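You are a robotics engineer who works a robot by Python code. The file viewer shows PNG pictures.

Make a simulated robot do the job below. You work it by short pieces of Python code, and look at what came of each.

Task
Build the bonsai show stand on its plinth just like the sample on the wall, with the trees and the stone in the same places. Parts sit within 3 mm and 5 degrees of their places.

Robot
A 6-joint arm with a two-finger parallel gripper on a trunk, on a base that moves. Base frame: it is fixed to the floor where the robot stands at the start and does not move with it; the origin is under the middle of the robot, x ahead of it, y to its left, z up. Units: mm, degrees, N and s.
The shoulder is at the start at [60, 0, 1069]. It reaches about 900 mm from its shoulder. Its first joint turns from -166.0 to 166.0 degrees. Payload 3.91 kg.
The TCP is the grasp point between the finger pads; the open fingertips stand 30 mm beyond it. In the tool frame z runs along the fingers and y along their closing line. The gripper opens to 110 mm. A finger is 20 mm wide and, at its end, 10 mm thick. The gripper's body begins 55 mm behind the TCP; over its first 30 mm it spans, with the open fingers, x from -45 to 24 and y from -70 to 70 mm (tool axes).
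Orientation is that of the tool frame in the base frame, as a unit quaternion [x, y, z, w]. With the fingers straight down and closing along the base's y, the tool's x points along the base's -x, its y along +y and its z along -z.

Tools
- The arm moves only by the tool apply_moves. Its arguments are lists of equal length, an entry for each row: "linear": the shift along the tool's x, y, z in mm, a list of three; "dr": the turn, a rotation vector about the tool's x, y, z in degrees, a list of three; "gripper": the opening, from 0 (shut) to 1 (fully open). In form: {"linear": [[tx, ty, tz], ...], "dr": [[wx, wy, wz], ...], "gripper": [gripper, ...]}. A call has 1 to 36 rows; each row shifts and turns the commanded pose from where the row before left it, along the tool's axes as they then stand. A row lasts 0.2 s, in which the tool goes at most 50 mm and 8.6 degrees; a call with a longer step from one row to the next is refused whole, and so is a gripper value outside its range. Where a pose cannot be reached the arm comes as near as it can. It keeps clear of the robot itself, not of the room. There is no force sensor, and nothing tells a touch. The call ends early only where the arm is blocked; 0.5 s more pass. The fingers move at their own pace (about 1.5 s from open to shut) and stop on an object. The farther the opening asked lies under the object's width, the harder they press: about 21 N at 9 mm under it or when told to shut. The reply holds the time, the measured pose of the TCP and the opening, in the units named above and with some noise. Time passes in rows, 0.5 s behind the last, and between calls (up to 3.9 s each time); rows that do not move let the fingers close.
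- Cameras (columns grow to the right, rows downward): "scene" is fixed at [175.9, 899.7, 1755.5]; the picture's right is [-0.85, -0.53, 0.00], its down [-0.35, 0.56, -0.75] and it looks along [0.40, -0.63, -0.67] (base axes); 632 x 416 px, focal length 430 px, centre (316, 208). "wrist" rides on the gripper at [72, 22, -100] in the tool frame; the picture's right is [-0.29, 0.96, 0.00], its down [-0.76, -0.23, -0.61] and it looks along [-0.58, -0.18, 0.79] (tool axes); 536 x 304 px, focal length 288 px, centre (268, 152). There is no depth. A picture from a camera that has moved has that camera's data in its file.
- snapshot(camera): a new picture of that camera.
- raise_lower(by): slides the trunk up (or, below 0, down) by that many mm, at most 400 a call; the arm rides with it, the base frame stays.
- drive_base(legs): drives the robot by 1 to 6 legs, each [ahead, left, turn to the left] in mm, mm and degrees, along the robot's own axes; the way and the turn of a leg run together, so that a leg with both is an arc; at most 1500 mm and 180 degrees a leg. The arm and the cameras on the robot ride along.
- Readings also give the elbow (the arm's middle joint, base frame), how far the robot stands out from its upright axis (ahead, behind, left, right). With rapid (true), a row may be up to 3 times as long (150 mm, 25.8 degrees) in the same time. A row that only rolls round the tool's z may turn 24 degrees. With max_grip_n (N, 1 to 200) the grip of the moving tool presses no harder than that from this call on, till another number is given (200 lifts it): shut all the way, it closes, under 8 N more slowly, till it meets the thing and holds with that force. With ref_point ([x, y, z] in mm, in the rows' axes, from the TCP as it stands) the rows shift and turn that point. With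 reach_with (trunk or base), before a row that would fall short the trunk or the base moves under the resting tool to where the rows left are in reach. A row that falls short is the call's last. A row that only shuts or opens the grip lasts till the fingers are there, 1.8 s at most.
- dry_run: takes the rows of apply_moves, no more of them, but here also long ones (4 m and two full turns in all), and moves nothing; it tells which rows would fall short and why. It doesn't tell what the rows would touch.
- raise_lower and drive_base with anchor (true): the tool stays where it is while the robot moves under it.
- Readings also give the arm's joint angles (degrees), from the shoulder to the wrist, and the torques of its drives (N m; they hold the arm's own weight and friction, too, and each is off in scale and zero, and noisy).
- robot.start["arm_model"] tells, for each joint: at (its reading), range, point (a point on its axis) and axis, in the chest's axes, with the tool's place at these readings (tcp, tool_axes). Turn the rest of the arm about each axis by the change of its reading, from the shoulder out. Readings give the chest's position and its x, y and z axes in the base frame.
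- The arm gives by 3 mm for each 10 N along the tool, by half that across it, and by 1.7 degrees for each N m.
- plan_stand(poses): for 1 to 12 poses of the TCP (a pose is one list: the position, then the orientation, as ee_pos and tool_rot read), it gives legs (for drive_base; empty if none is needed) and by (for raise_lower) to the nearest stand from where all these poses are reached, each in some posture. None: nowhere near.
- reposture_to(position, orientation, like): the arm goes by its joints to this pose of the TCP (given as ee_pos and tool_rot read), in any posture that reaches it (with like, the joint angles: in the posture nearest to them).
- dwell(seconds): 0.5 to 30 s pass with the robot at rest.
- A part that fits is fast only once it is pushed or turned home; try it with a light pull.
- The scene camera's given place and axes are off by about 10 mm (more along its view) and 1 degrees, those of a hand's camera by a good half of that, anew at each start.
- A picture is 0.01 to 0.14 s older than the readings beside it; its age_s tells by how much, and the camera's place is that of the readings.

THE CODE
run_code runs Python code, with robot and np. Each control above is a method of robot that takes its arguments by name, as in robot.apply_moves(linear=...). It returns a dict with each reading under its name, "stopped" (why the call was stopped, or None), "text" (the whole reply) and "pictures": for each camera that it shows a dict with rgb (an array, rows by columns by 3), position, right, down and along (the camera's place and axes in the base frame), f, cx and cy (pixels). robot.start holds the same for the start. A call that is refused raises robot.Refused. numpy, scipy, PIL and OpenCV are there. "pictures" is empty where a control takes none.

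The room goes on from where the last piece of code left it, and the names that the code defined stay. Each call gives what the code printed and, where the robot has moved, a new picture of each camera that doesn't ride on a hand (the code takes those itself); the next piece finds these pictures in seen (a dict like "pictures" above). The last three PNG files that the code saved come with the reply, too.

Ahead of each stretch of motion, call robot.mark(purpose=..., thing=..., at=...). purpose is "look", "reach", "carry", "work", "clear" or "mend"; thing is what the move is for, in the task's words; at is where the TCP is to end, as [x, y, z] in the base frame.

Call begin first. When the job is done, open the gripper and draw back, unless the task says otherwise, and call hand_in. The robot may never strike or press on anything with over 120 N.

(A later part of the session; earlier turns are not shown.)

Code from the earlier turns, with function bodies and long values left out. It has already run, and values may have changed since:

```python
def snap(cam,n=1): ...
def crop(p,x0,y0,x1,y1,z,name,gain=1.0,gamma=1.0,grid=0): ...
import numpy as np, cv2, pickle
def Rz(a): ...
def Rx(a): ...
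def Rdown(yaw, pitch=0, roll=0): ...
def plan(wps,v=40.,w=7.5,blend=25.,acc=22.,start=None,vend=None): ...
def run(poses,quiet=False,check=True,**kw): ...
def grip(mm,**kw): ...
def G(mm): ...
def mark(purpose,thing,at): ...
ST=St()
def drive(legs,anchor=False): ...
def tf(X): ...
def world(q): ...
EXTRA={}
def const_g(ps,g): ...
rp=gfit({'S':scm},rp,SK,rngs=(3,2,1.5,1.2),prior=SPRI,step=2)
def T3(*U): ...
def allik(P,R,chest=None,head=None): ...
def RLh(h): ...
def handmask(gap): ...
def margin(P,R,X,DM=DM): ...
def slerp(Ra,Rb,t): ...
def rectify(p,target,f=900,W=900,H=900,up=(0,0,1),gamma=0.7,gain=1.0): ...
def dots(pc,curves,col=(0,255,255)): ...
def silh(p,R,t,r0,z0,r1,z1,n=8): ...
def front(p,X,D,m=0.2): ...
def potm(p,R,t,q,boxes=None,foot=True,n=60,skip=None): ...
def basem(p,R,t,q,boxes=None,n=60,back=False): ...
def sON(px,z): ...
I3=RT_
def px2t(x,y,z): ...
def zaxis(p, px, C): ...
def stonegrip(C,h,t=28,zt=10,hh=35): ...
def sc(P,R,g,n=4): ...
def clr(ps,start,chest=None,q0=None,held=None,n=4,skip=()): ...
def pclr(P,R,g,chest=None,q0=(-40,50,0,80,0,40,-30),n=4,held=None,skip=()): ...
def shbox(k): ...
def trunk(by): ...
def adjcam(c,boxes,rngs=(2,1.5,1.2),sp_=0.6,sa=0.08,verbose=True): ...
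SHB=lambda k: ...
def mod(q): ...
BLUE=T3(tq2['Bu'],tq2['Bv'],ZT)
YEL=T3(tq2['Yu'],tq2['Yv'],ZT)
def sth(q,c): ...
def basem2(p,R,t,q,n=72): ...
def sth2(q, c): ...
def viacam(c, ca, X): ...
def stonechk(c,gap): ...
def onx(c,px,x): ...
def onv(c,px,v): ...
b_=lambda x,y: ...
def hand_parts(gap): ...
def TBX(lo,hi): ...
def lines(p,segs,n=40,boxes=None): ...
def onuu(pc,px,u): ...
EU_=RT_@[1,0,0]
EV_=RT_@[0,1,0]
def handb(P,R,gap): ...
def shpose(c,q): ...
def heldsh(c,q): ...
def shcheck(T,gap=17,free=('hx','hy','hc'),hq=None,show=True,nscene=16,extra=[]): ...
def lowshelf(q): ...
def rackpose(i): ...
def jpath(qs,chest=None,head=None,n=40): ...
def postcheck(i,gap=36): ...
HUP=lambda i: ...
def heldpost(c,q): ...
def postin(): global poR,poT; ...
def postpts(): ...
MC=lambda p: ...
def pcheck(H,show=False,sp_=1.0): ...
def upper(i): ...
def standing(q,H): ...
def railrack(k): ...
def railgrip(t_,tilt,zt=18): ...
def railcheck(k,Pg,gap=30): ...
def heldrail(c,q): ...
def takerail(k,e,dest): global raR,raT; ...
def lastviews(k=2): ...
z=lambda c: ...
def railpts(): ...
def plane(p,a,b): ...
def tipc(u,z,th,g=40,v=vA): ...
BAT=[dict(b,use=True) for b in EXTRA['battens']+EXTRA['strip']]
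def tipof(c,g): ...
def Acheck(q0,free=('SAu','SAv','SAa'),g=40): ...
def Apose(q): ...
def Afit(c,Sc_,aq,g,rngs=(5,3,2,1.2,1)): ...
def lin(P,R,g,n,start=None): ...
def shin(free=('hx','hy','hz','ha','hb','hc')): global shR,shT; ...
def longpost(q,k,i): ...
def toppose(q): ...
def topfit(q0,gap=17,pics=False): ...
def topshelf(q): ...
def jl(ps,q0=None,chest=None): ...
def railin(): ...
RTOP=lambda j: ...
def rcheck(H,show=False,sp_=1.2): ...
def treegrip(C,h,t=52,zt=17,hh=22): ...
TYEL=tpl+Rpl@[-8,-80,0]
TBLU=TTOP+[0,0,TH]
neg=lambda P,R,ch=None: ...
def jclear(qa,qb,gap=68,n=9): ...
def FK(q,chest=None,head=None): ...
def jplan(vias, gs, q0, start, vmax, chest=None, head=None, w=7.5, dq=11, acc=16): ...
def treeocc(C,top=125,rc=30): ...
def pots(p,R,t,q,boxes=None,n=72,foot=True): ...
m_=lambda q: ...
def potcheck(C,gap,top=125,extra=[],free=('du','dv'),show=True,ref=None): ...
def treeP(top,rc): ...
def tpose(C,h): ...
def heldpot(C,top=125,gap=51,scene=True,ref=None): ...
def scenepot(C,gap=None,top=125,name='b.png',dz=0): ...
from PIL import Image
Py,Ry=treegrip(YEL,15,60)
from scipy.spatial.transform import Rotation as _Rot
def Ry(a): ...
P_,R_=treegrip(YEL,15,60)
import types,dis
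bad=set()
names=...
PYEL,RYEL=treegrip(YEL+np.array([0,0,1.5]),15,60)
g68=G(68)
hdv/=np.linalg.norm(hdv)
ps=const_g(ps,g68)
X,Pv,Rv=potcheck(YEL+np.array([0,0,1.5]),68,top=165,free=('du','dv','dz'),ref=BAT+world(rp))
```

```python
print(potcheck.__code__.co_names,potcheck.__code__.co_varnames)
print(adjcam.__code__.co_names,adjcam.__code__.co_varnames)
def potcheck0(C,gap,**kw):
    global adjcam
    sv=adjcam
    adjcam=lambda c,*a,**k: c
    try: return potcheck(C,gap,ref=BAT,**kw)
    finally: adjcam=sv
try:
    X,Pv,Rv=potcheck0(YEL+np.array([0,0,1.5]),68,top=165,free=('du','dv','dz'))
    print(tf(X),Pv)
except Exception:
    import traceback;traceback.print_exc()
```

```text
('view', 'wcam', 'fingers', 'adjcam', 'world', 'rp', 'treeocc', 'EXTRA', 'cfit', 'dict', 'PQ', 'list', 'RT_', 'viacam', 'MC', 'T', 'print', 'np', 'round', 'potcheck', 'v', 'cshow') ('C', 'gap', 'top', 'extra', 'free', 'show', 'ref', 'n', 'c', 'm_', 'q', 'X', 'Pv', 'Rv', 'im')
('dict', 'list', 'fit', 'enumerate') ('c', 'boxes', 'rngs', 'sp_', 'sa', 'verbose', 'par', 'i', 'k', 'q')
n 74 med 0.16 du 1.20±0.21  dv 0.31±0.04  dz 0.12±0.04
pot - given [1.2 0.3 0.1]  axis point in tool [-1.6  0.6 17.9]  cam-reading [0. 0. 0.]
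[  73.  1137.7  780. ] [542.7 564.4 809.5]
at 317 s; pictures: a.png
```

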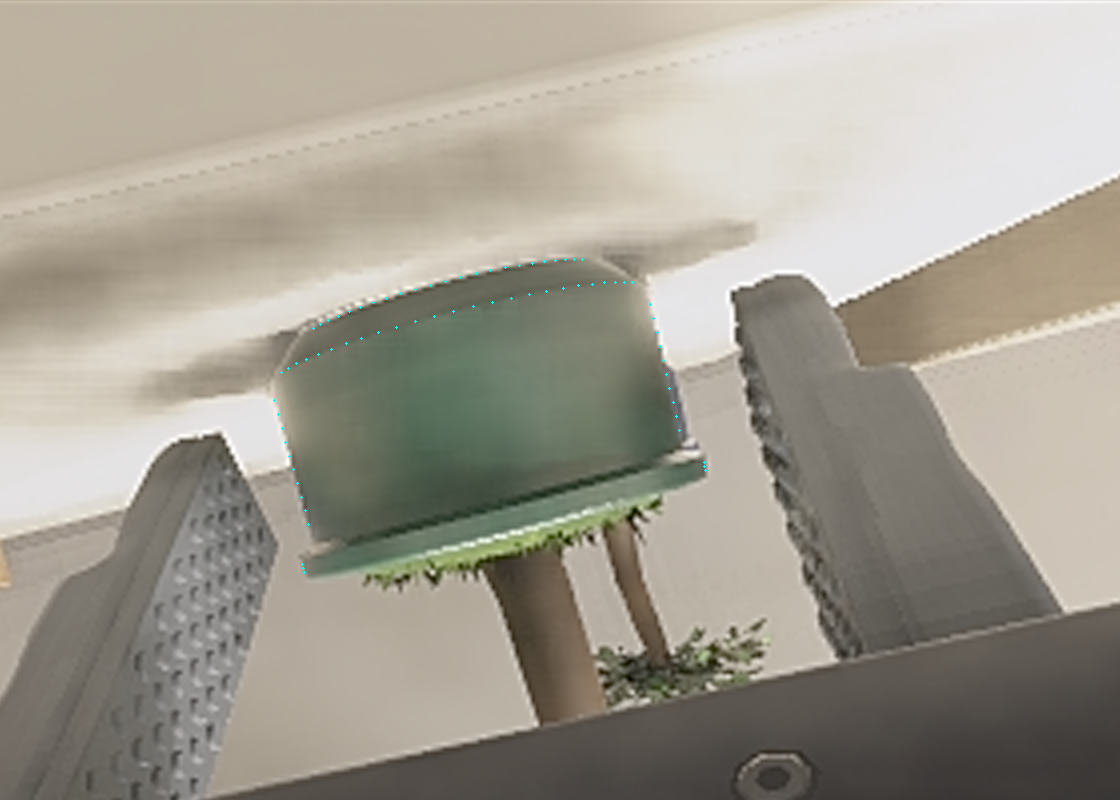

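```python
mark('reach','yellow tree',ST.Pc)
grip(0)
X,Pv,Rv=potcheck0(X,51,top=165,free=('du','dv','dz'))
print(tf(X),Pv)
trT=Rv.T@(X-Pv); trR=Rv.T@I3; Rh0=I3@trR.T
print(trT)
```

```text
t 318.3 P [542.6 564.4 810.2] meas-cmd [-0.4 -0.6 -0.2] [-0.1 -0.2 -0.1] gap 50.4 q [-54.7  65.6   0.  100.5  53.7 -51.3 -12.8] stopped None
n 71 med 0.16 du -4.42±0.25  dv -0.69±0.04  dz 0.94±0.05
pot - given [-4.4 -0.7  0.9]  axis point in tool [ 0.5  1.3 13.4]  cam-reading [-0. -0.  0.]
[  68.6 1137.   781. ] [543.2 564.2 810. ]
[19.6  1.3 24.3]
at 318 s; pictures: scene, a.png
```

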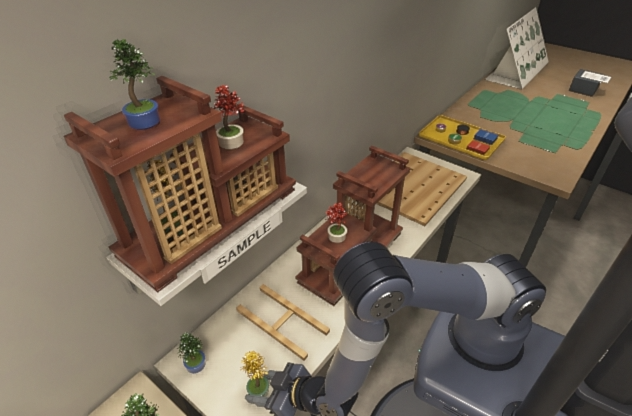

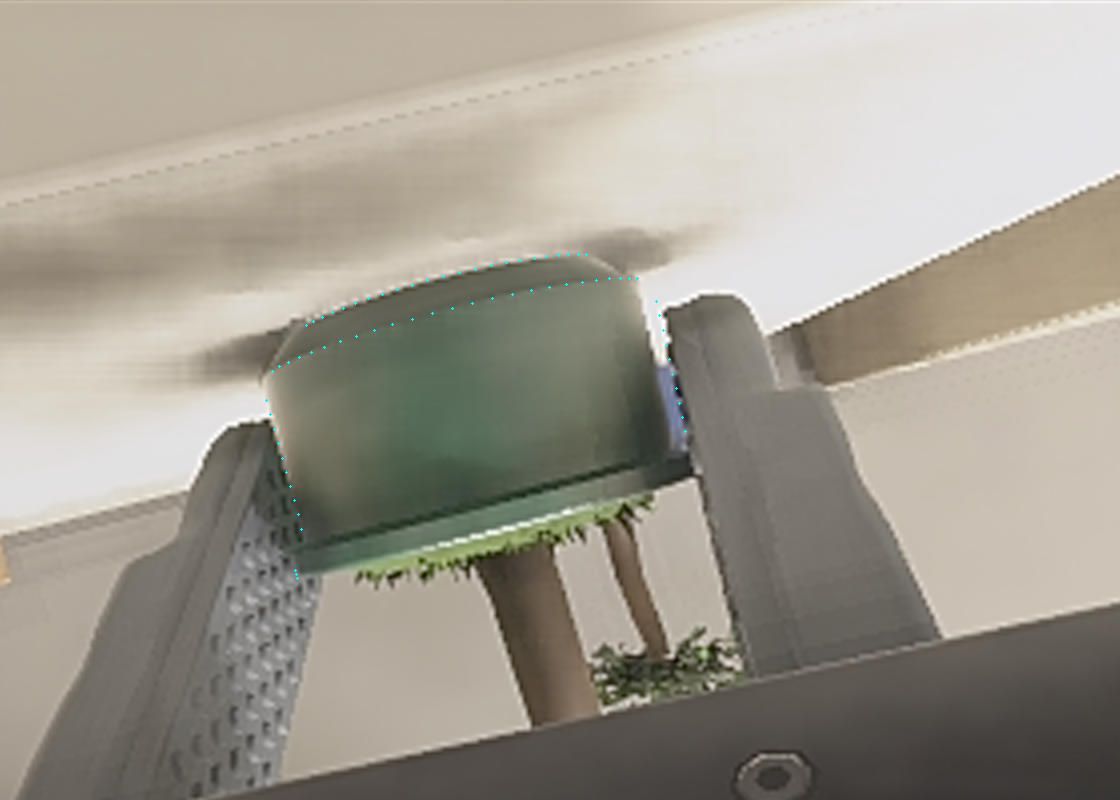

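```python
X,Pv,Rv=potcheck0(T3(73.2,1136.4,780.0),51,top=165,free=('du','dv','dz'))
print(tf(X),Pv)
trT=Rv.T@(X-Pv); trR=Rv.T@I3; Rh0=I3@trR.T
print(trT)
for k in ('yelpot','yelcrown'): EXTRA.pop(k,None)
Pp,Rp_=tpose(TYEL,-15)
print(Pp,tf(Pp),Rp_[:,2])
print(np.array(treeP(165,36)).shape)
```

```text
n 74 med 0.17 du 0.93±0.23  dv 0.29±0.05  dz 0.03±0.05
pot - given [0.9 0.3 0. ]  axis point in tool [-1.3 -0.4 18.4]  cam-reading [-0. -0.  0.]
[  74.1 1136.7  780. ] [543.2 564.2 810. ]
[17.8 -0.4 29.4]
[541.7   1.9 839.1] [119.1 573.9 839.1] [ 0.9 -0.1 -0.5]
(687, 3)
at 318 s; pictures: a.png
```

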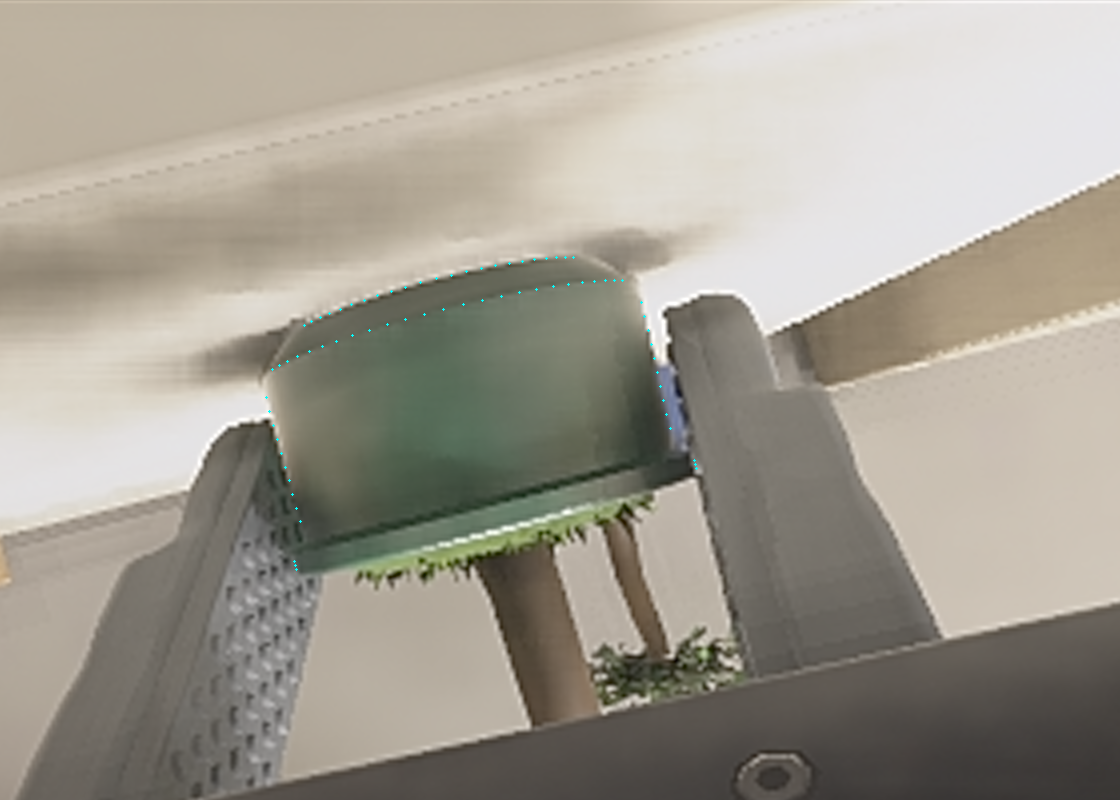

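```python
def tp(u,v,z,h): return tpose(T3(u,v,z),h)
for st in [(-10,236),(-35,236),(-35,280),(-20,280),(-60,280)]:
    ch=np.array([st[0],st[1],1069.])
    print('stand',st)
    out=[]
    for a in [(0,1100,830,0),(10,1000,830,-5),(20,900,830,-10),(20,850,830,-10),(20,800,830,-12),(20,700,825,-15),(25,573,821,-15),(135.7,573,817,-15)]:
        print('   y',a,neg(*tp(*a),ch))
    for nm,(P,R) in dict(bp=treegrip(BLUE,45,52),bp2=treegrip(BLUE,55,52),bl=treegrip(T3(100,1000,950),35,52),bl2=treegrip(T3(80,820,1090),20,52),bpl=treegrip(TBLU,5,52),bpl2=treegrip(TBLU,-5,52)).items():
        print('   ',nm,neg(P,R,ch))
```

```text
stand (-10, 236)
   y (0, 1100, 830, 0) [[-49, 57, 0, 105, 50, -48, -16]]
   y (10, 1000, 830, -5) [[-39, 56, 0, 116, 39, -54, -6]]
   y (20, 900, 830, -10) [[-25, 56, 0, 123, 26, -60, 0]]
   y (20, 850, 830, -10) [[-14, 56, 0, 127, 15, -64, 1]]
   y (20, 800, 830, -12) [[-4, 57, 0, 129, 7, -66, 1]]
   y (20, 700, 825, -15) [[19, 58, 0, 128, -12, -66, -2]]
   y (25, 573, 821, -15) [[44, 58, 0, 118, -40, -57, 3]]
   y (135.7, 573, 817, -15) [[34, 60, 0, 101, -35, -44, 12]]
    bp [[-25, 79, 0, 49, -94, -11, 86]]
    bp2 [[-22, 81, 0, 45, -103, -21, 87]]
    bl [[-16, 35, 0, 104, -42, -14, 33]]
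    bl2 [[5, 9, 0, 109, -128, -18, 118]]
    bpl [[34, 28, 0, 94, -112, -27, 93]]
    bpl2 [[30, 26, 0, 97, -114, -16, 103]]
stand (-35, 236)
   y (0, 1100, 830, 0) [[-46, 58, 0, 102, 48, -45, -17]]
   y (10, 1000, 830, -5) [[-36, 56, 0, 112, 37, -51, -8]]
   y (20, 900, 830, -10) [[-22, 56, 0, 120, 25, -56, -2]]
   y (20, 850, 830, -10) [[-13, 56, 0, 123, 15, -59, 0]]
   y (20, 800, 830, -12) [[-3, 56, 0, 125, 7, -61, 0]]
   y (20, 700, 825, -15) [[17, 57, 0, 124, -10, -62, 0]]
   y (25, 573, 821, -15) [[41, 58, 0, 115, -37, -54, 5]]
   y (135.7, 573, 817, -15) [[32, 61, 0, 97, -35, -41, 14]]
    bp [[-24, 82, 0, 41, -115, -13, 106]]
    bp2 [[-21, 84, 0, 37, -115, -24, 99]]
    bl [[-15, 38, 0, 99, -51, -13, 42]]
    bl2 [[4, 13, 0, 105, -129, -18, 119]]
    bpl [[32, 31, 0, 90, -115, -27, 97]]
    bpl2 [[29, 29, 0, 92, -120, -16, 110]]
stand (-35, 280)
   y (0, 1100, 830, 0) [[-41, 57, 0, 107, 40, -48, -12]]
   y (10, 1000, 830, -5) [[-29, 56, 0, 116, 28, -53, -4]]
   y (20, 900, 830, -10) [[-14, 56, 0, 122, 16, -58, -1]]
   y (20, 850, 830, -10) [[-3, 56, 0, 124, 5, -60, 0]]
   y (20, 800, 830, -12) [[7, 56, 0, 125, -3, -61, 0]]
   y (20, 700, 825, -15) [[26, 57, 0, 122, -20, -59, 1]]
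   y (25, 573, 821, -15) [[47, 58, 0, 109, -46, -51, 10]]
   y (135.7, 573, 817, -15) [[37, 62, 0, 92, -44, -40, 20]]
    bp [[-20, 80, 0, 47, -100, -15, 89]]
    bp2 [[-17, 82, 0, 42, -108, -25, 89]]
    bl [[-9, 37, 0, 101, -61, -17, 48]]
    bl2 [[12, 14, 0, 104, -123, -24, 109]]
    bpl [[37, 34, 0, 85, -117, -31, 97]]
    bpl2 [[34, 32, 0, 88, -120, -20, 108]]
stand (-20, 280)
   y (0, 1100, 830, 0) [[-43, 57, 0, 109, 40, -49, -11]]
   y (10, 1000, 830, -5) [[-31, 56, 0, 119, 29, -55, -3]]
   y (20, 900, 830, -10) [[-14, 56, 0, 124, 16, -61, 0]]
   y (20, 850, 830, -10) [[-3, 56, 0, 126, 5, -63, 0]]
   y (20, 800, 830, -12) [[7, 56, 0, 127, -3, -64, 0]]
   y (20, 700, 825, -15) [[28, 57, 0, 124, -21, -61, 0]]
   y (25, 573, 821, -15) [[49, 58, 0, 111, -47, -52, 9]]
   y (135.7, 573, 817, -15) [[38, 62, 0, 94, -44, -41, 19]]
    bp [[-20, 78, 0, 51, -90, -14, 78]]
    bp2 [[-18, 80, 0, 47, -102, -24, 83]]
    bl [[-10, 35, 0, 104, -57, -18, 44]]
    bl2 [[12, 12, 0, 106, -122, -24, 108]]
    bpl [[38, 32, 0, 87, -116, -32, 95]]
    bpl2 [[35, 30, 0, 90, -117, -21, 104]]
stand (-60, 280)
   y (0, 1100, 830, 0) [[-39, 58, 0, 104, 38, -45, -13]]
   y (10, 1000, 830, -5) [[-27, 56, 0, 113, 27, -50, -6]]
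   y (20, 900, 830, -10) [[-12, 56, 0, 118, 15, -54, -2]]
   y (20, 850, 830, -10) [[-3, 56, 0, 120, 5, -56, 0]]
   y (20, 800, 830, -12) [[6, 56, 0, 121, -3, -57, 0]]
   y (20, 700, 825, -15) [[24, 57, 0, 118, -19, -55, 2]]
   y (25, 573, 821, -15) [[44, 59, 0, 106, -44, -49, 12]]
   y (135.7, 573, 817, -15) [[35, 64, 0, 88, -44, -37, 22]]
    bp [[-19, 84, 0, 38, -117, -17, 105]]
    bp2 [[-17, 86, 0, 33, -118, -28, 100]]
    bl [[-9, 39, 0, 96, -70, -17, 56]]
    bl2 [[11, 17, 0, 99, -125, -24, 112]]
    bpl [[35, 37, 0, 80, -120, -30, 102]]
    bpl2 [[32, 35, 0, 83, -126, -20, 114]]
at 318 s; pictures: none, as the robot has not moved
```

```python
Pl=ST.Pc+np.array([-8,0,48])
mark('carry','yellow tree',Pl+np.array([-112,44,0]))
ps=plan([(ST.Pc+np.array([0,0,15]),ST.Rc,0,12),(Pl,ST.Rc,0,22)],start=(ST.Pc,ST.Rc,0),blend=8)
ps=const_g(ps,0);print(len(ps))
run(ps)
print(ST.gap)
if ST.gap>45:
    drive([[-112,44,0]])
    Xe=ST.P+ST.R@trT
    X,Pv,Rv=potcheck0(Xe,51,top=165,free=('du','dv','dz'))
    print(Rv.T@(X-Pv),trT)
```

```text
4
t 319.8 P [531.7 565.4 857.3] meas-cmd [-3.3  0.4 -1.1] [-0.2  0.1  0. ] gap 7.8 q [-56.1  57.5   0.  104.5  57.9 -49.  -17.6] stopped None
7.8
at 320 s; pictures: scene
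```

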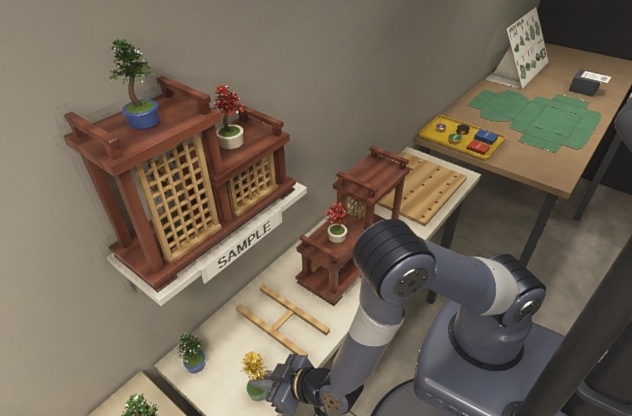

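```python
cw=snap('wrist',6)
Image.fromarray(cw['rgb'].astype(np.uint8)).resize((1340,760),Image.LANCZOS).save('a.png')
crop(snap('scene',8),220,335,320,416,9,'b.png')
r_=robot.snapshot(camera='wrist');print({k:r_[k] for k in r_ if k in('finger_gap','ee_pos','clock')})
q=scenepot(YEL,top=165,name='c.png'); print(q['du'],q['dv'])
```

```text
{}
n 82 med 0.21 du -0.69±0.18  dv -0.31±0.13
-0.6862841403223993 -0.31249177118116755
at 320 s; pictures: a.png, b.png, c.png
```

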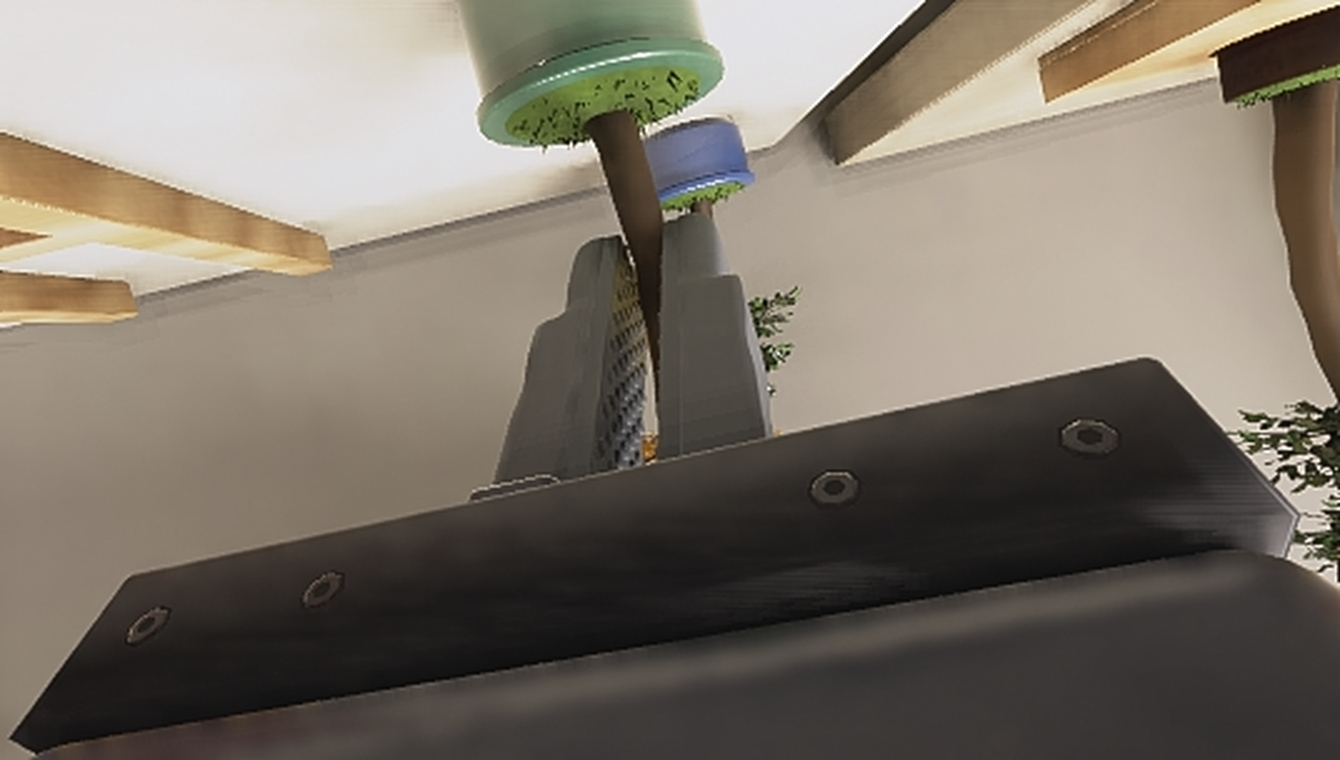

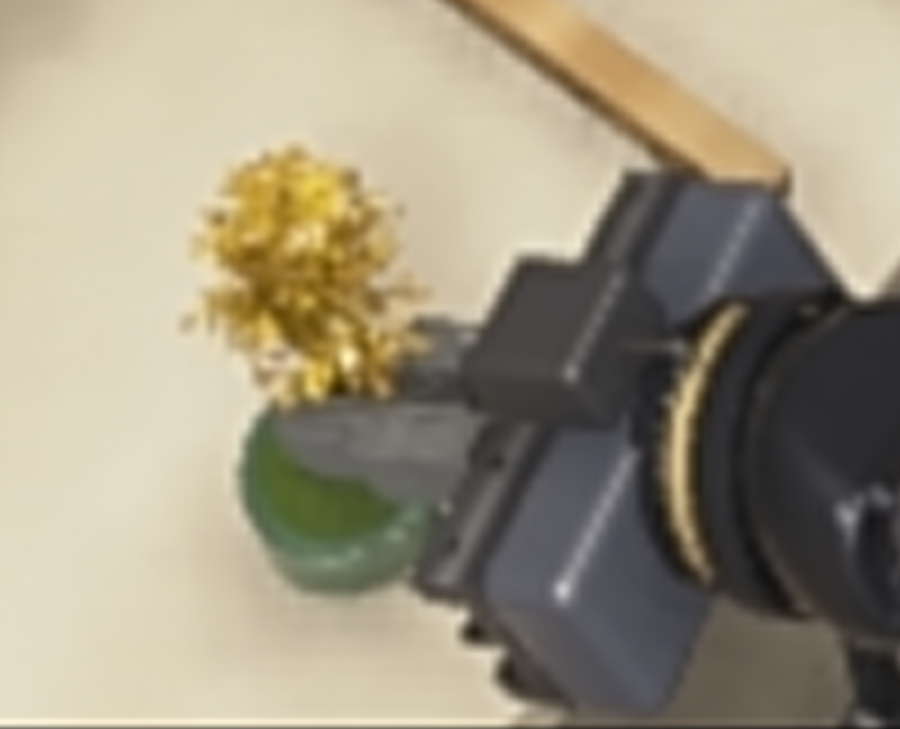

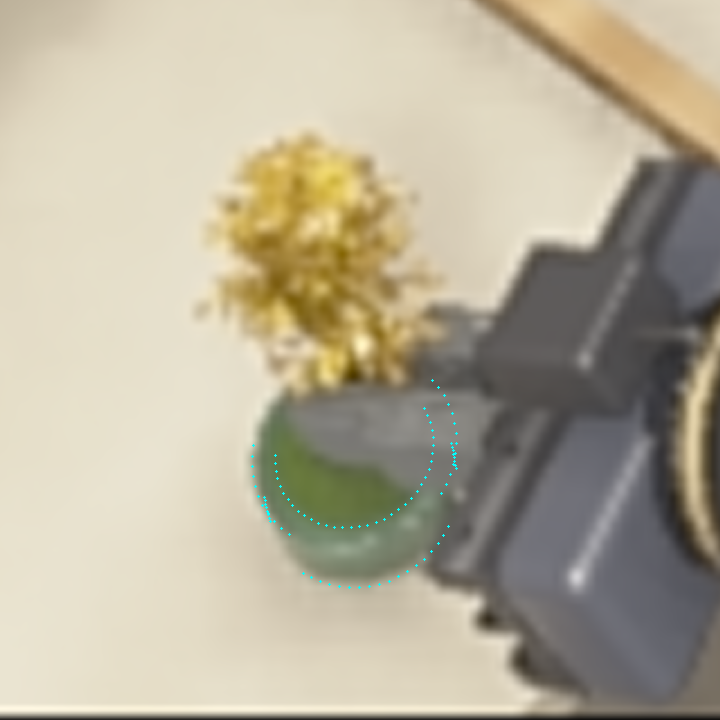

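```python
for p_ in ps: print(np.round(p_[0],1),p_[2:])
print(ST.g, ST.last['text'])
import dis
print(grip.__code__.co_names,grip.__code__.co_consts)
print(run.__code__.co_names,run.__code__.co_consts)
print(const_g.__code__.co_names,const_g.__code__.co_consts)
print(G(0),G(68))
dis.dis(grip)
```

```text
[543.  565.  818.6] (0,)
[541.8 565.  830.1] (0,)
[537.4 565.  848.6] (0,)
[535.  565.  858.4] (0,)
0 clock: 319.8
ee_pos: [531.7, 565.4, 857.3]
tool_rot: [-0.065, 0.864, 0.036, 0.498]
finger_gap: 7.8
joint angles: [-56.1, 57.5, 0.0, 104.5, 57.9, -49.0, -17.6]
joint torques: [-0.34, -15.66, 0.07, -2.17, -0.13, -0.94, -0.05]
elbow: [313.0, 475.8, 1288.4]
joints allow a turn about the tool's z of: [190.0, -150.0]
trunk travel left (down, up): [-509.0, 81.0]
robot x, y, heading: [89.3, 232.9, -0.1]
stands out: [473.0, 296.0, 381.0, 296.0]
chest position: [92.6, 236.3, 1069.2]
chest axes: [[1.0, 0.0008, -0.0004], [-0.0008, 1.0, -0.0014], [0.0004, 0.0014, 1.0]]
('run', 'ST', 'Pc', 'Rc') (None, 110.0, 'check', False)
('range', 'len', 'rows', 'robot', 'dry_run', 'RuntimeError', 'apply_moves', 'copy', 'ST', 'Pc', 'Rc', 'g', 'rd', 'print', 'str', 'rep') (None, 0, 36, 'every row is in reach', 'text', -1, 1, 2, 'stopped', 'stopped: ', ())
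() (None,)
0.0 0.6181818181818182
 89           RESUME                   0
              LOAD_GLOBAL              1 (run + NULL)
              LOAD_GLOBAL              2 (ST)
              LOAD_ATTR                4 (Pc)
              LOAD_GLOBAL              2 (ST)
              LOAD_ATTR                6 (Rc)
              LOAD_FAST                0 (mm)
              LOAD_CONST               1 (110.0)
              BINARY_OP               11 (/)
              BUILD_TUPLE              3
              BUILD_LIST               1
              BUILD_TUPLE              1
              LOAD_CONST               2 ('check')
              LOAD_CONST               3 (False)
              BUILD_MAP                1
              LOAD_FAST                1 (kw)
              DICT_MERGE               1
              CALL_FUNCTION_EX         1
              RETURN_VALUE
at 320 s; pictures: none, as the robot has not moved
```

```python
PYEL2=PYEL+np.array([0.8,0,-0.5])
mark('mend','yellow tree',PYEL2)
grip(68,max_grip_n=200)
ps=plan([(PYEL2,RYEL,g68,18)],start=(ST.Pc,ST.Rc,g68))
ps=const_g(ps,g68);print(len(ps))
run(ps)
X,Pv,Rv=potcheck0(T3(73.2,1136.9,780.0),68,top=165,free=('du','dv','dz'))
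print(tf(X),Pv)
q=scenepot(YEL,top=165,name='c.png'); print(q['du'],q['dv'])
```

```text
t 321.0 P [533.1 565.8 859.5] meas-cmd [-1.9  0.8  1.1] [-0.2 -0.  -0. ] gap 67.5 q [-55.9  57.5   0.  104.5  57.9 -48.9 -17.8] stopped None
4
t 322.2 P [543.7 563.3 809.2] meas-cmd [-0.1 -1.7 -0.7] [-0.2 -0.1  0.1] gap 67.5 q [-54.5  65.7   0.  100.4  53.5 -51.  -13.1] stopped None
n 72 med 0.18 du -1.71±0.22  dv 0.95±0.04  dz 0.18±0.04
pot - given [-1.7  0.9  0.2]  axis point in tool [-0.4  1.4 15.4]  cam-reading [0. 0. 0.]
[  71.5 1137.9  780.2] [544.  564.3 809.5]
n 93 med 0.21 du -1.06±0.16  dv 0.01±0.13
-1.0639727889236132 0.011730838862482766
at 322 s; pictures: scene, a.png, c.png
```

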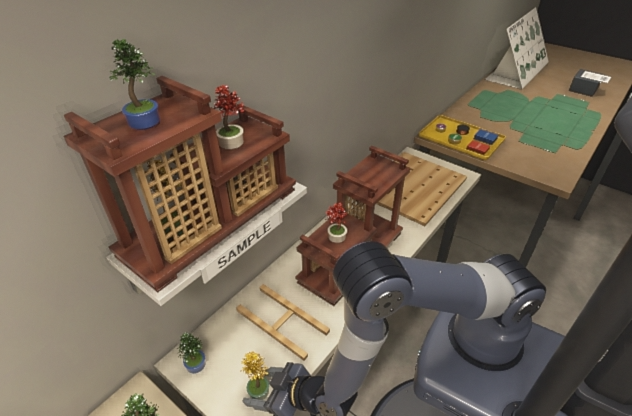

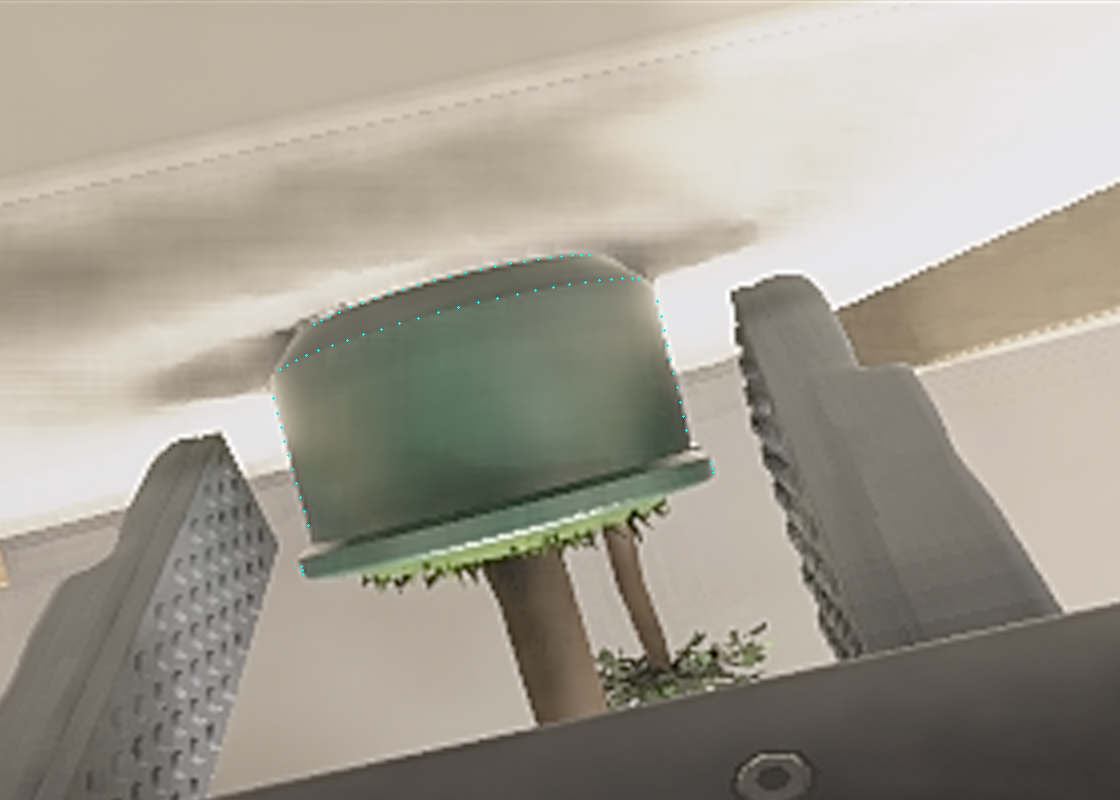

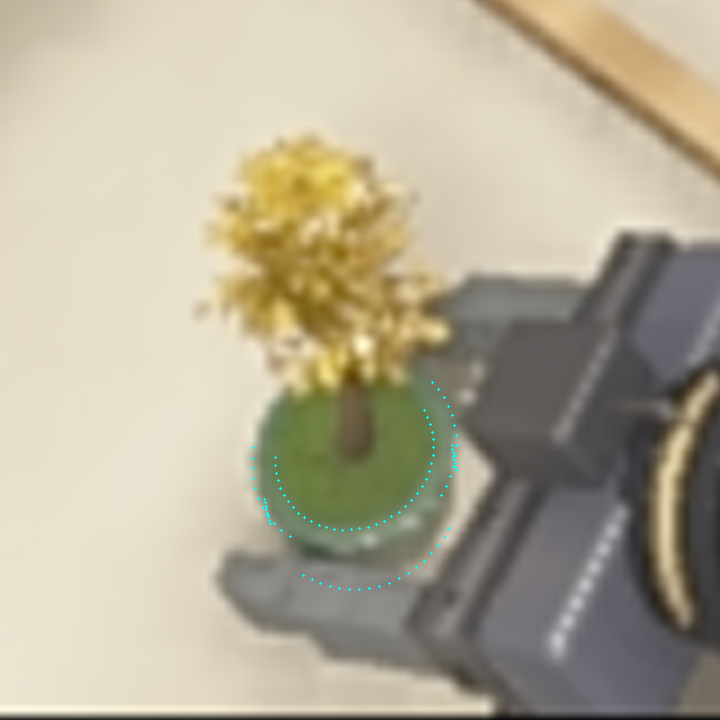

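```python
mark('mend','yellow tree',ST.Pc+np.array([0,0,10]))
grip(0)
X,Pv,Rv=potcheck0(T3(71.8,1136.6,780.1),51,top=165,free=('du','dv','dz'))
trT=Rv.T@(X-Pv); trR=Rv.T@I3; Rh0=I3@trR.T; print(trT, ST.last['joint torques'])
run(lin(ST.Pc+np.array([0,0,10]),ST.Rc,0,3))
print(ST.last['joint torques'])
X,Pv,Rv=potcheck0(ST.P+ST.R@trT,51,top=165,free=('du','dv','dz'))
print(Rv.T@(X-Pv),tf(X))
```

```text
t 323.3 P [543.6 563.8 809.4] meas-cmd [-0.2 -1.2 -0.5] [-0.2 -0.3 -0. ] gap 50.4 q [-54.6  65.8   0.  100.3  53.5 -51.3 -13. ] stopped None
n 71 med 0.15 du -3.98±0.21  dv -0.57±0.04  dz 0.03±0.04
pot - given [-4.  -0.6  0. ]  axis point in tool [ 0.9  1.2 12. ]  cam-reading [-0. -0.  0.]
[20.   1.3 22.9] [-0.53, -17.29, -0.15, -1.57, -0.1, -0.91, -0.01]
t 324.4 P [544.9 565.  817.8] meas-cmd [ 1.1 -0.  -2.1] [-0.2 -0.4 -0.1] gap 50.4 q [-54.4  64.2   0.  101.   53.8 -50.7 -13.9] stopped None
[-1.26, -17.55, 0.12, -1.78, -0.17, -1.07, -0.01]
n 71 med 0.17 du 0.57±0.21  dv -1.18±0.04  dz 1.51±0.04
pot - given [ 0.6 -1.2  1.5]  axis point in tool [ 0.8  1.1 12.4]  cam-reading [-0. -0.  0.]
[19.9  1.2 23.3] [  69.5 1136.3  790.6]
at 324 s; pictures: scene, a.png
```

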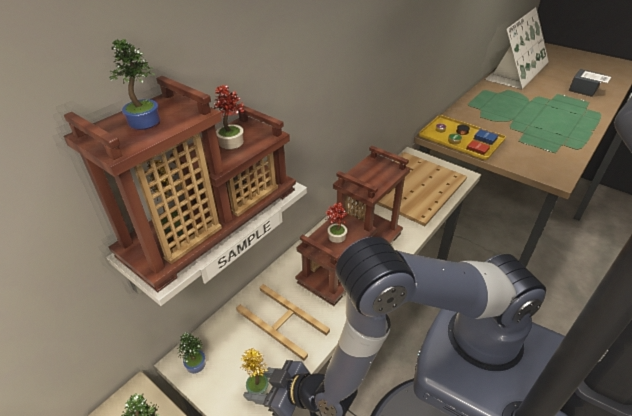

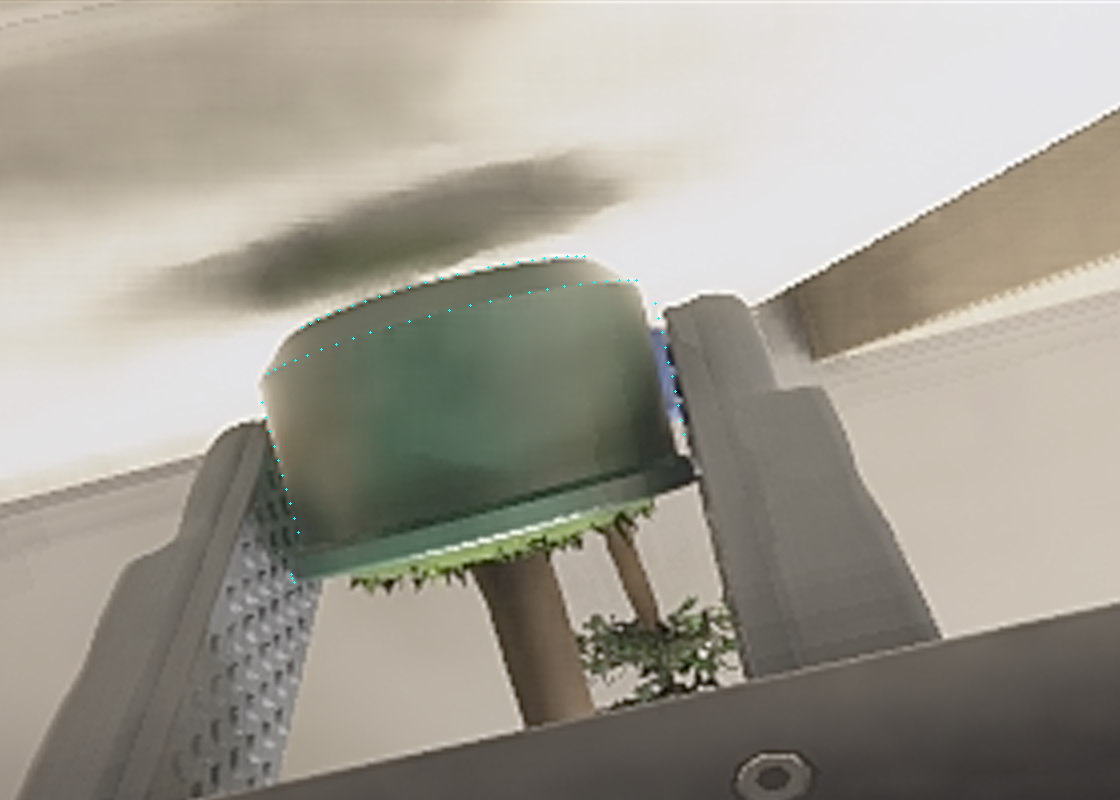

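```python
X0=ST.P+ST.R@np.array([18.4,-0.5,27.0])
X,Pv,Rv=potcheck0(X0,51,top=165,free=('du','dv','dz'))
print(Rv.T@(X-Pv))
trT=Rv.T@(X-Pv)
Pl=ST.Pc+np.array([0,0,30])
mark('carry','yellow tree',Pl)
run(lin(Pl,ST.Rc,0,4))
if ST.gap>45:
    drive([[-112,44,0]],anchor=True)
    print(ST.Pc,ST.P,ST.gap)
    X,Pv,Rv=potcheck0(ST.P+ST.R@trT,51,top=165,free=('du','dv','dz'))
    print(Rv.T@(X-Pv),trT)
```

```text
n 74 med 0.14 du -0.22±0.22  dv -1.05±0.04  dz 1.53±0.04
pot - given [-0.2 -1.1  1.5]  axis point in tool [-0.5 -0.3 15.8]  cam-reading [-0. -0.  0.]
[18.6 -0.3 26.7]
t 325.7 P [544.4 565.3 849. ] meas-cmd [ 0.6  0.3 -0.9] [-0.2 -0.3 -0. ] gap 50.4 q [-54.6  59.2   0.  103.   56.2 -49.  -17.2] stopped None
clock: 328.6
ee_pos: [544.3, 564.8, 849.0]
tool_rot: [-0.063, 0.862, 0.035, 0.501]
finger_gap: 50.4
joint angles: [-38.5, 61.4, 0.0, 93.9, 42.4, -40.2, -19.1]
joint torques: [-0.69, -18.13, -0.15, -2.84, -0.06, -1.18, -0.05]
elbow: [280.6, 469.4, 1267.2]
trunk travel left (down, up): [-509.0, 81.0]
robot x, y, heading: [-17.2, 277.3, 0.1]
stands out: [600.0, 296.0, 338.0, 296.0]
chest position: [-18.5, 280.1, 1067.9]
chest axes: [[1.0, -0.0007, -0.0005], [0.0007, 1.0, -0.0015], [0.0005, 0.0015, 1.0]]
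[544.3 564.8 849. ] [544.3 564.8 849. ] 50.4
n 73 med 0.13 du 0.69±0.21  dv 0.68±0.04  dz 0.03±0.04
pot - given [0.7 0.7 0. ]  axis point in tool [-0.4 -0.2 15.7]  cam-reading [0. 0. 0.]
[18.7 -0.1 26.5] [18.6 -0.3 26.7]
at 329 s; pictures: scene, a.png
```

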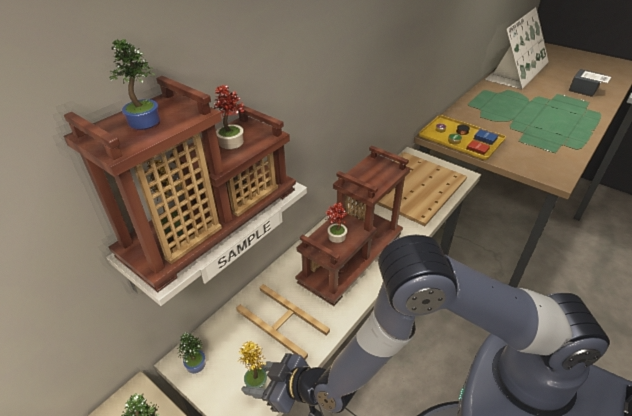

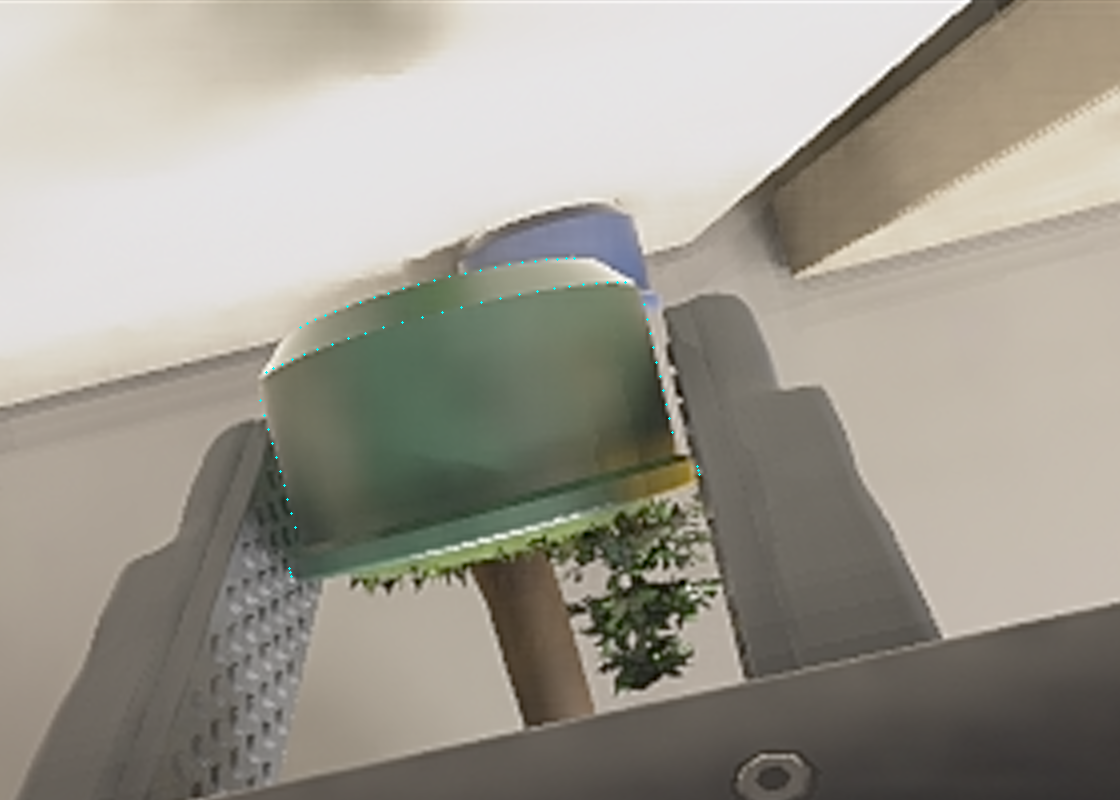

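```python
trT=np.array([18.65,-0.2,26.6])
uy,vy,zy=tf(TYEL)
wps=[tp(38,960,824,-7)+(0,),tp(20,800,824,-12)+(0,),tp(14,573+15,822,-15)+(0,32),tp(70,vy,820,-15)+(0,25),tp(uy,vy,zy+8,-15)+(0,16)]
ps=const_g(plan(wps,start=(ST.Pc,ST.Rc,0),blend=35),0)
print(len(ps)); jl(ps)
print(clr(ps,(ST.Pc,ST.Rc,0),held=treeP(165,42),n=8))
Pp,Rp_=tpose(TYEL,-15)
print(tf(Pp))
print(pclr(Pp,Rp_,51,n=8)); print(pclr(Pp,Rp_,68,n=8))
for b in world(rp):
    cc=tf(b['c'])
    if b['h'][2]>50 or max(b['h'])>90 and min(b['h'])<10: print(np.round(cc,1),b['h'])
```

```text
23
8 row 22/23 (held, part@143,653,802) | 9 row 22/23 (held, part@191,573,920) | 12 row 22/23 (body, part@144,733,917) | 14 row 8/23 (held, part@144,733,917) | 14 row 22/23 (finger, part@143,653,802) | 18 row 22/23 (body, part@95,653,858) | 18 row 8/23 (held, part@144,813,951) | 18 row 22/23 (body, part@95,493,917) | q min [-38.  57.  94. -45. -64. -17.   0.] max [ 46.  62. 126.  41. -41.  19.   0.] maxstep [8. 1. 5. 7. 3. 4.]
[121.9 573.7 838.5]
6 (finger, part@143,653,802) | 18 (body, part@95,653,858) | 18 (body, part@144,733,917) | 18 (body, part@95,493,917) | 30 (finger, part@95,653,858) | 30 (finger, part@95,493,917) | 30 (body, part@95,653,910) | 32 (finger, part@191,573,813) [38, 63, 0, 94, -44, -42, 18]
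6 (finger, part@143,653,802) | 18 (body, part@95,653,858) | 18 (body, part@144,733,917) | 18 (body, part@95,493,917) | 21 (finger, part@95,653,858) | 22 (finger, part@95,493,917) | 30 (body, part@95,653,910) | 32 (finger, part@191,573,813) [38, 63, 0, 94, -44, -42, 18]
[165.5 229.1 787.1] [135.  164.8   8.8]
[143.9 653.3 802.1] [ 69.9 184.9   7. ]
[191.8 492.2 917.5] [  8.6   8.6 108.4]
[ 95.6 493.4 917.5] [  8.6   8.6 108.4]
[191.7 573.2 920.6] [  5.5  58.3 103.6]
[144.1 733.3 917.3] [64.9 98.1  8.4]
[ 143.7  573.3 1034.4] [64.9 98.1  8.4]
at 329 s; pictures: none, as the robot has not moved
```

```python
mark('carry','yellow tree',Pp)
run(ps)
e=heldpot(TYEL+np.array([0,0,8]),top=165)
```

```text
t 334.2 P [546.2   2.9 846.1] meas-cmd [ 1.8  1.5 -0.4] [-0.1  0.1  0.1] gap 50.4 q [ 37.8  61.8   0.   94.2 -43.7 -40.9  18.7] stopped None
n 74 med 0.11 du 0.32±0.21  dv 0.09±0.04  dz -0.09±0.04
pot - target: reading [ 2.   1.  -0.6] camera [ 2.3  1.4 -2. ] lean 0.21
numpy/_core/fromnumeric.py:3860: RuntimeWarning: Mean of empty slice.
  return _methods._mean(a, axis=axis, dtype=dtype,
numpy/_core/_methods.py:144: RuntimeWarning: invalid value encountered in scalar divide
  ret = ret.dtype.type(ret / rcount)
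n 0 med nan du 2.33±0.00  dv 1.41±0.00
at 334 s; pictures: scene, a.png, b.png
```

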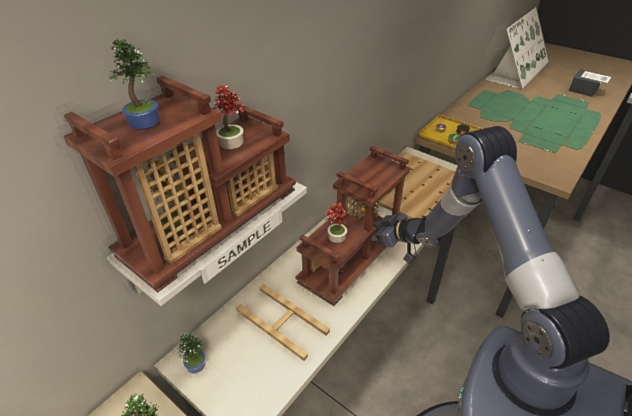

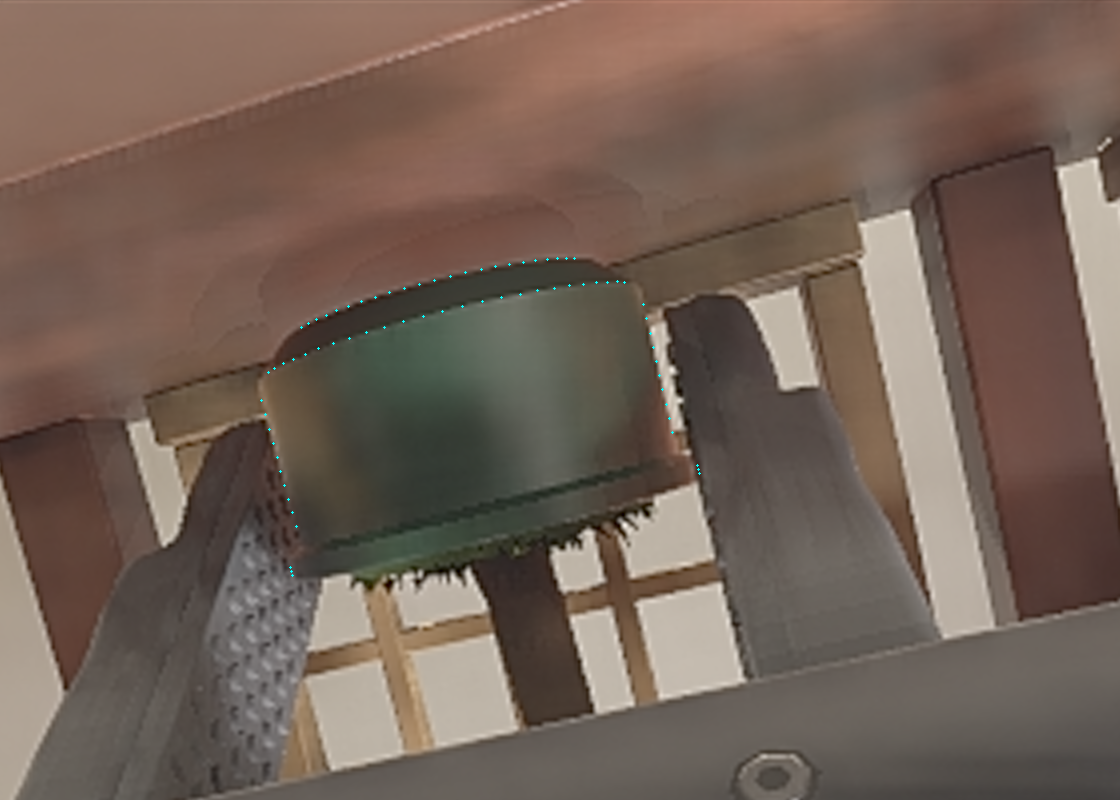

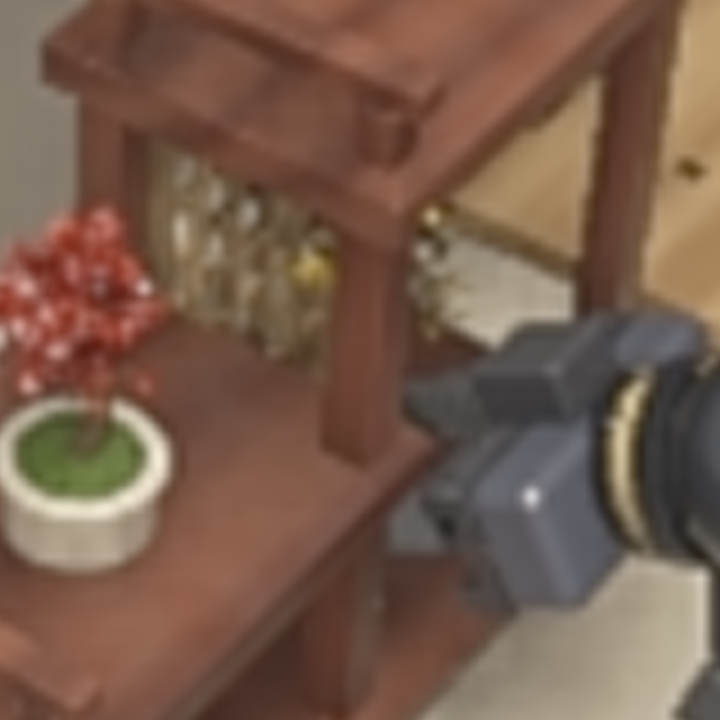

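```python
print(e)
Pn=ST.Pc-0.8*2.2*EU_-0.8*1.3*EV_+np.array([0,0,-4.0])
mark('carry','yellow tree',Pn+np.array([0,0,-2.5]))
run(lin(Pn,ST.Rc,0,3))
e=heldpot(TYEL,top=165,scene=False)
```

```text
[ 2.3  1.4 -2. ]
t 335.1 P [545.5   0.4 841.8] meas-cmd [ 2.9 -0.1 -0.7] [-0.1  0.1  0.1] gap 50.4 q [ 38.1  62.4   0.   94.  -43.7 -41.3  18.4] stopped None
n 74 med 0.10 du 0.17±0.21  dv 0.06±0.04  dz -0.07±0.04
pot - target: reading [ 1.2 -1.1  4.3] camera [1.1 0.1 1.9] lean 0.20
at 335 s; pictures: scene, a.png
```

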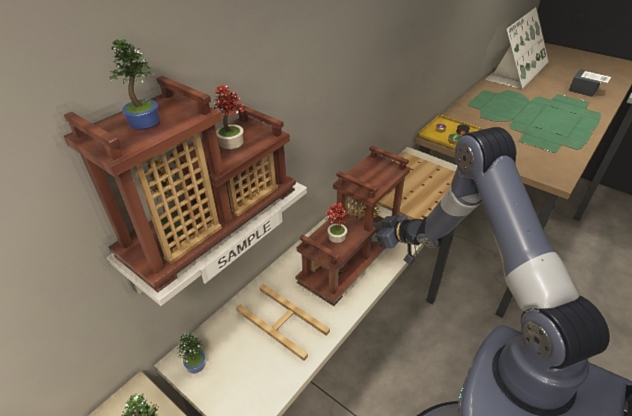

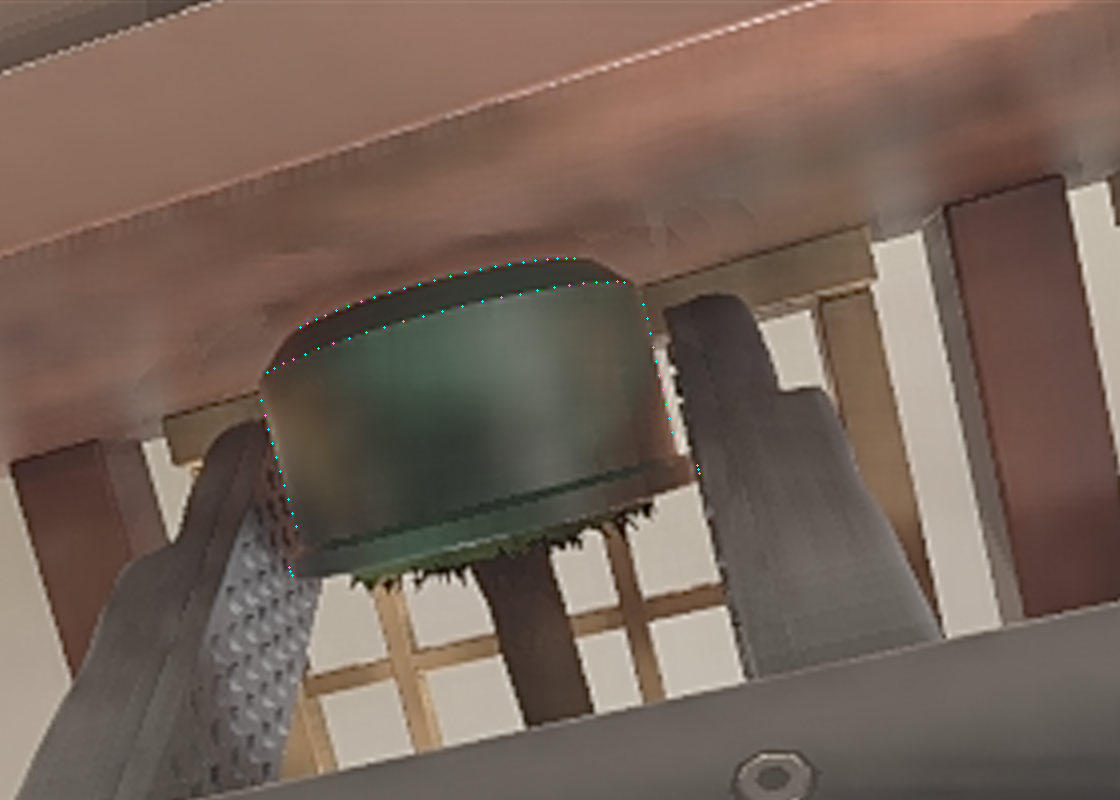

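```python
Pn=ST.Pc-1.2*EU_+np.array([0,0,-2.8])
mark('carry','yellow tree',Pn)
run(lin(Pn,ST.Rc,0,3))
e=heldpot(TYEL,top=165,scene=False)
```

```text
t 336.0 P [543.    2.6 839.9] meas-cmd [1.6 1.9 0.2] [0.  0.1 0.2] gap 50.4 q [ 38.1  62.6   0.   94.3 -43.4 -41.7  17.9] stopped None
n 74 med 0.12 du 0.16±0.22  dv 0.09±0.04  dz -0.07±0.04
pot - target: reading [-1.2  0.9  1.8] camera [-1.1  0.8  0.1] lean 0.08
at 336 s; pictures: scene, a.png
```

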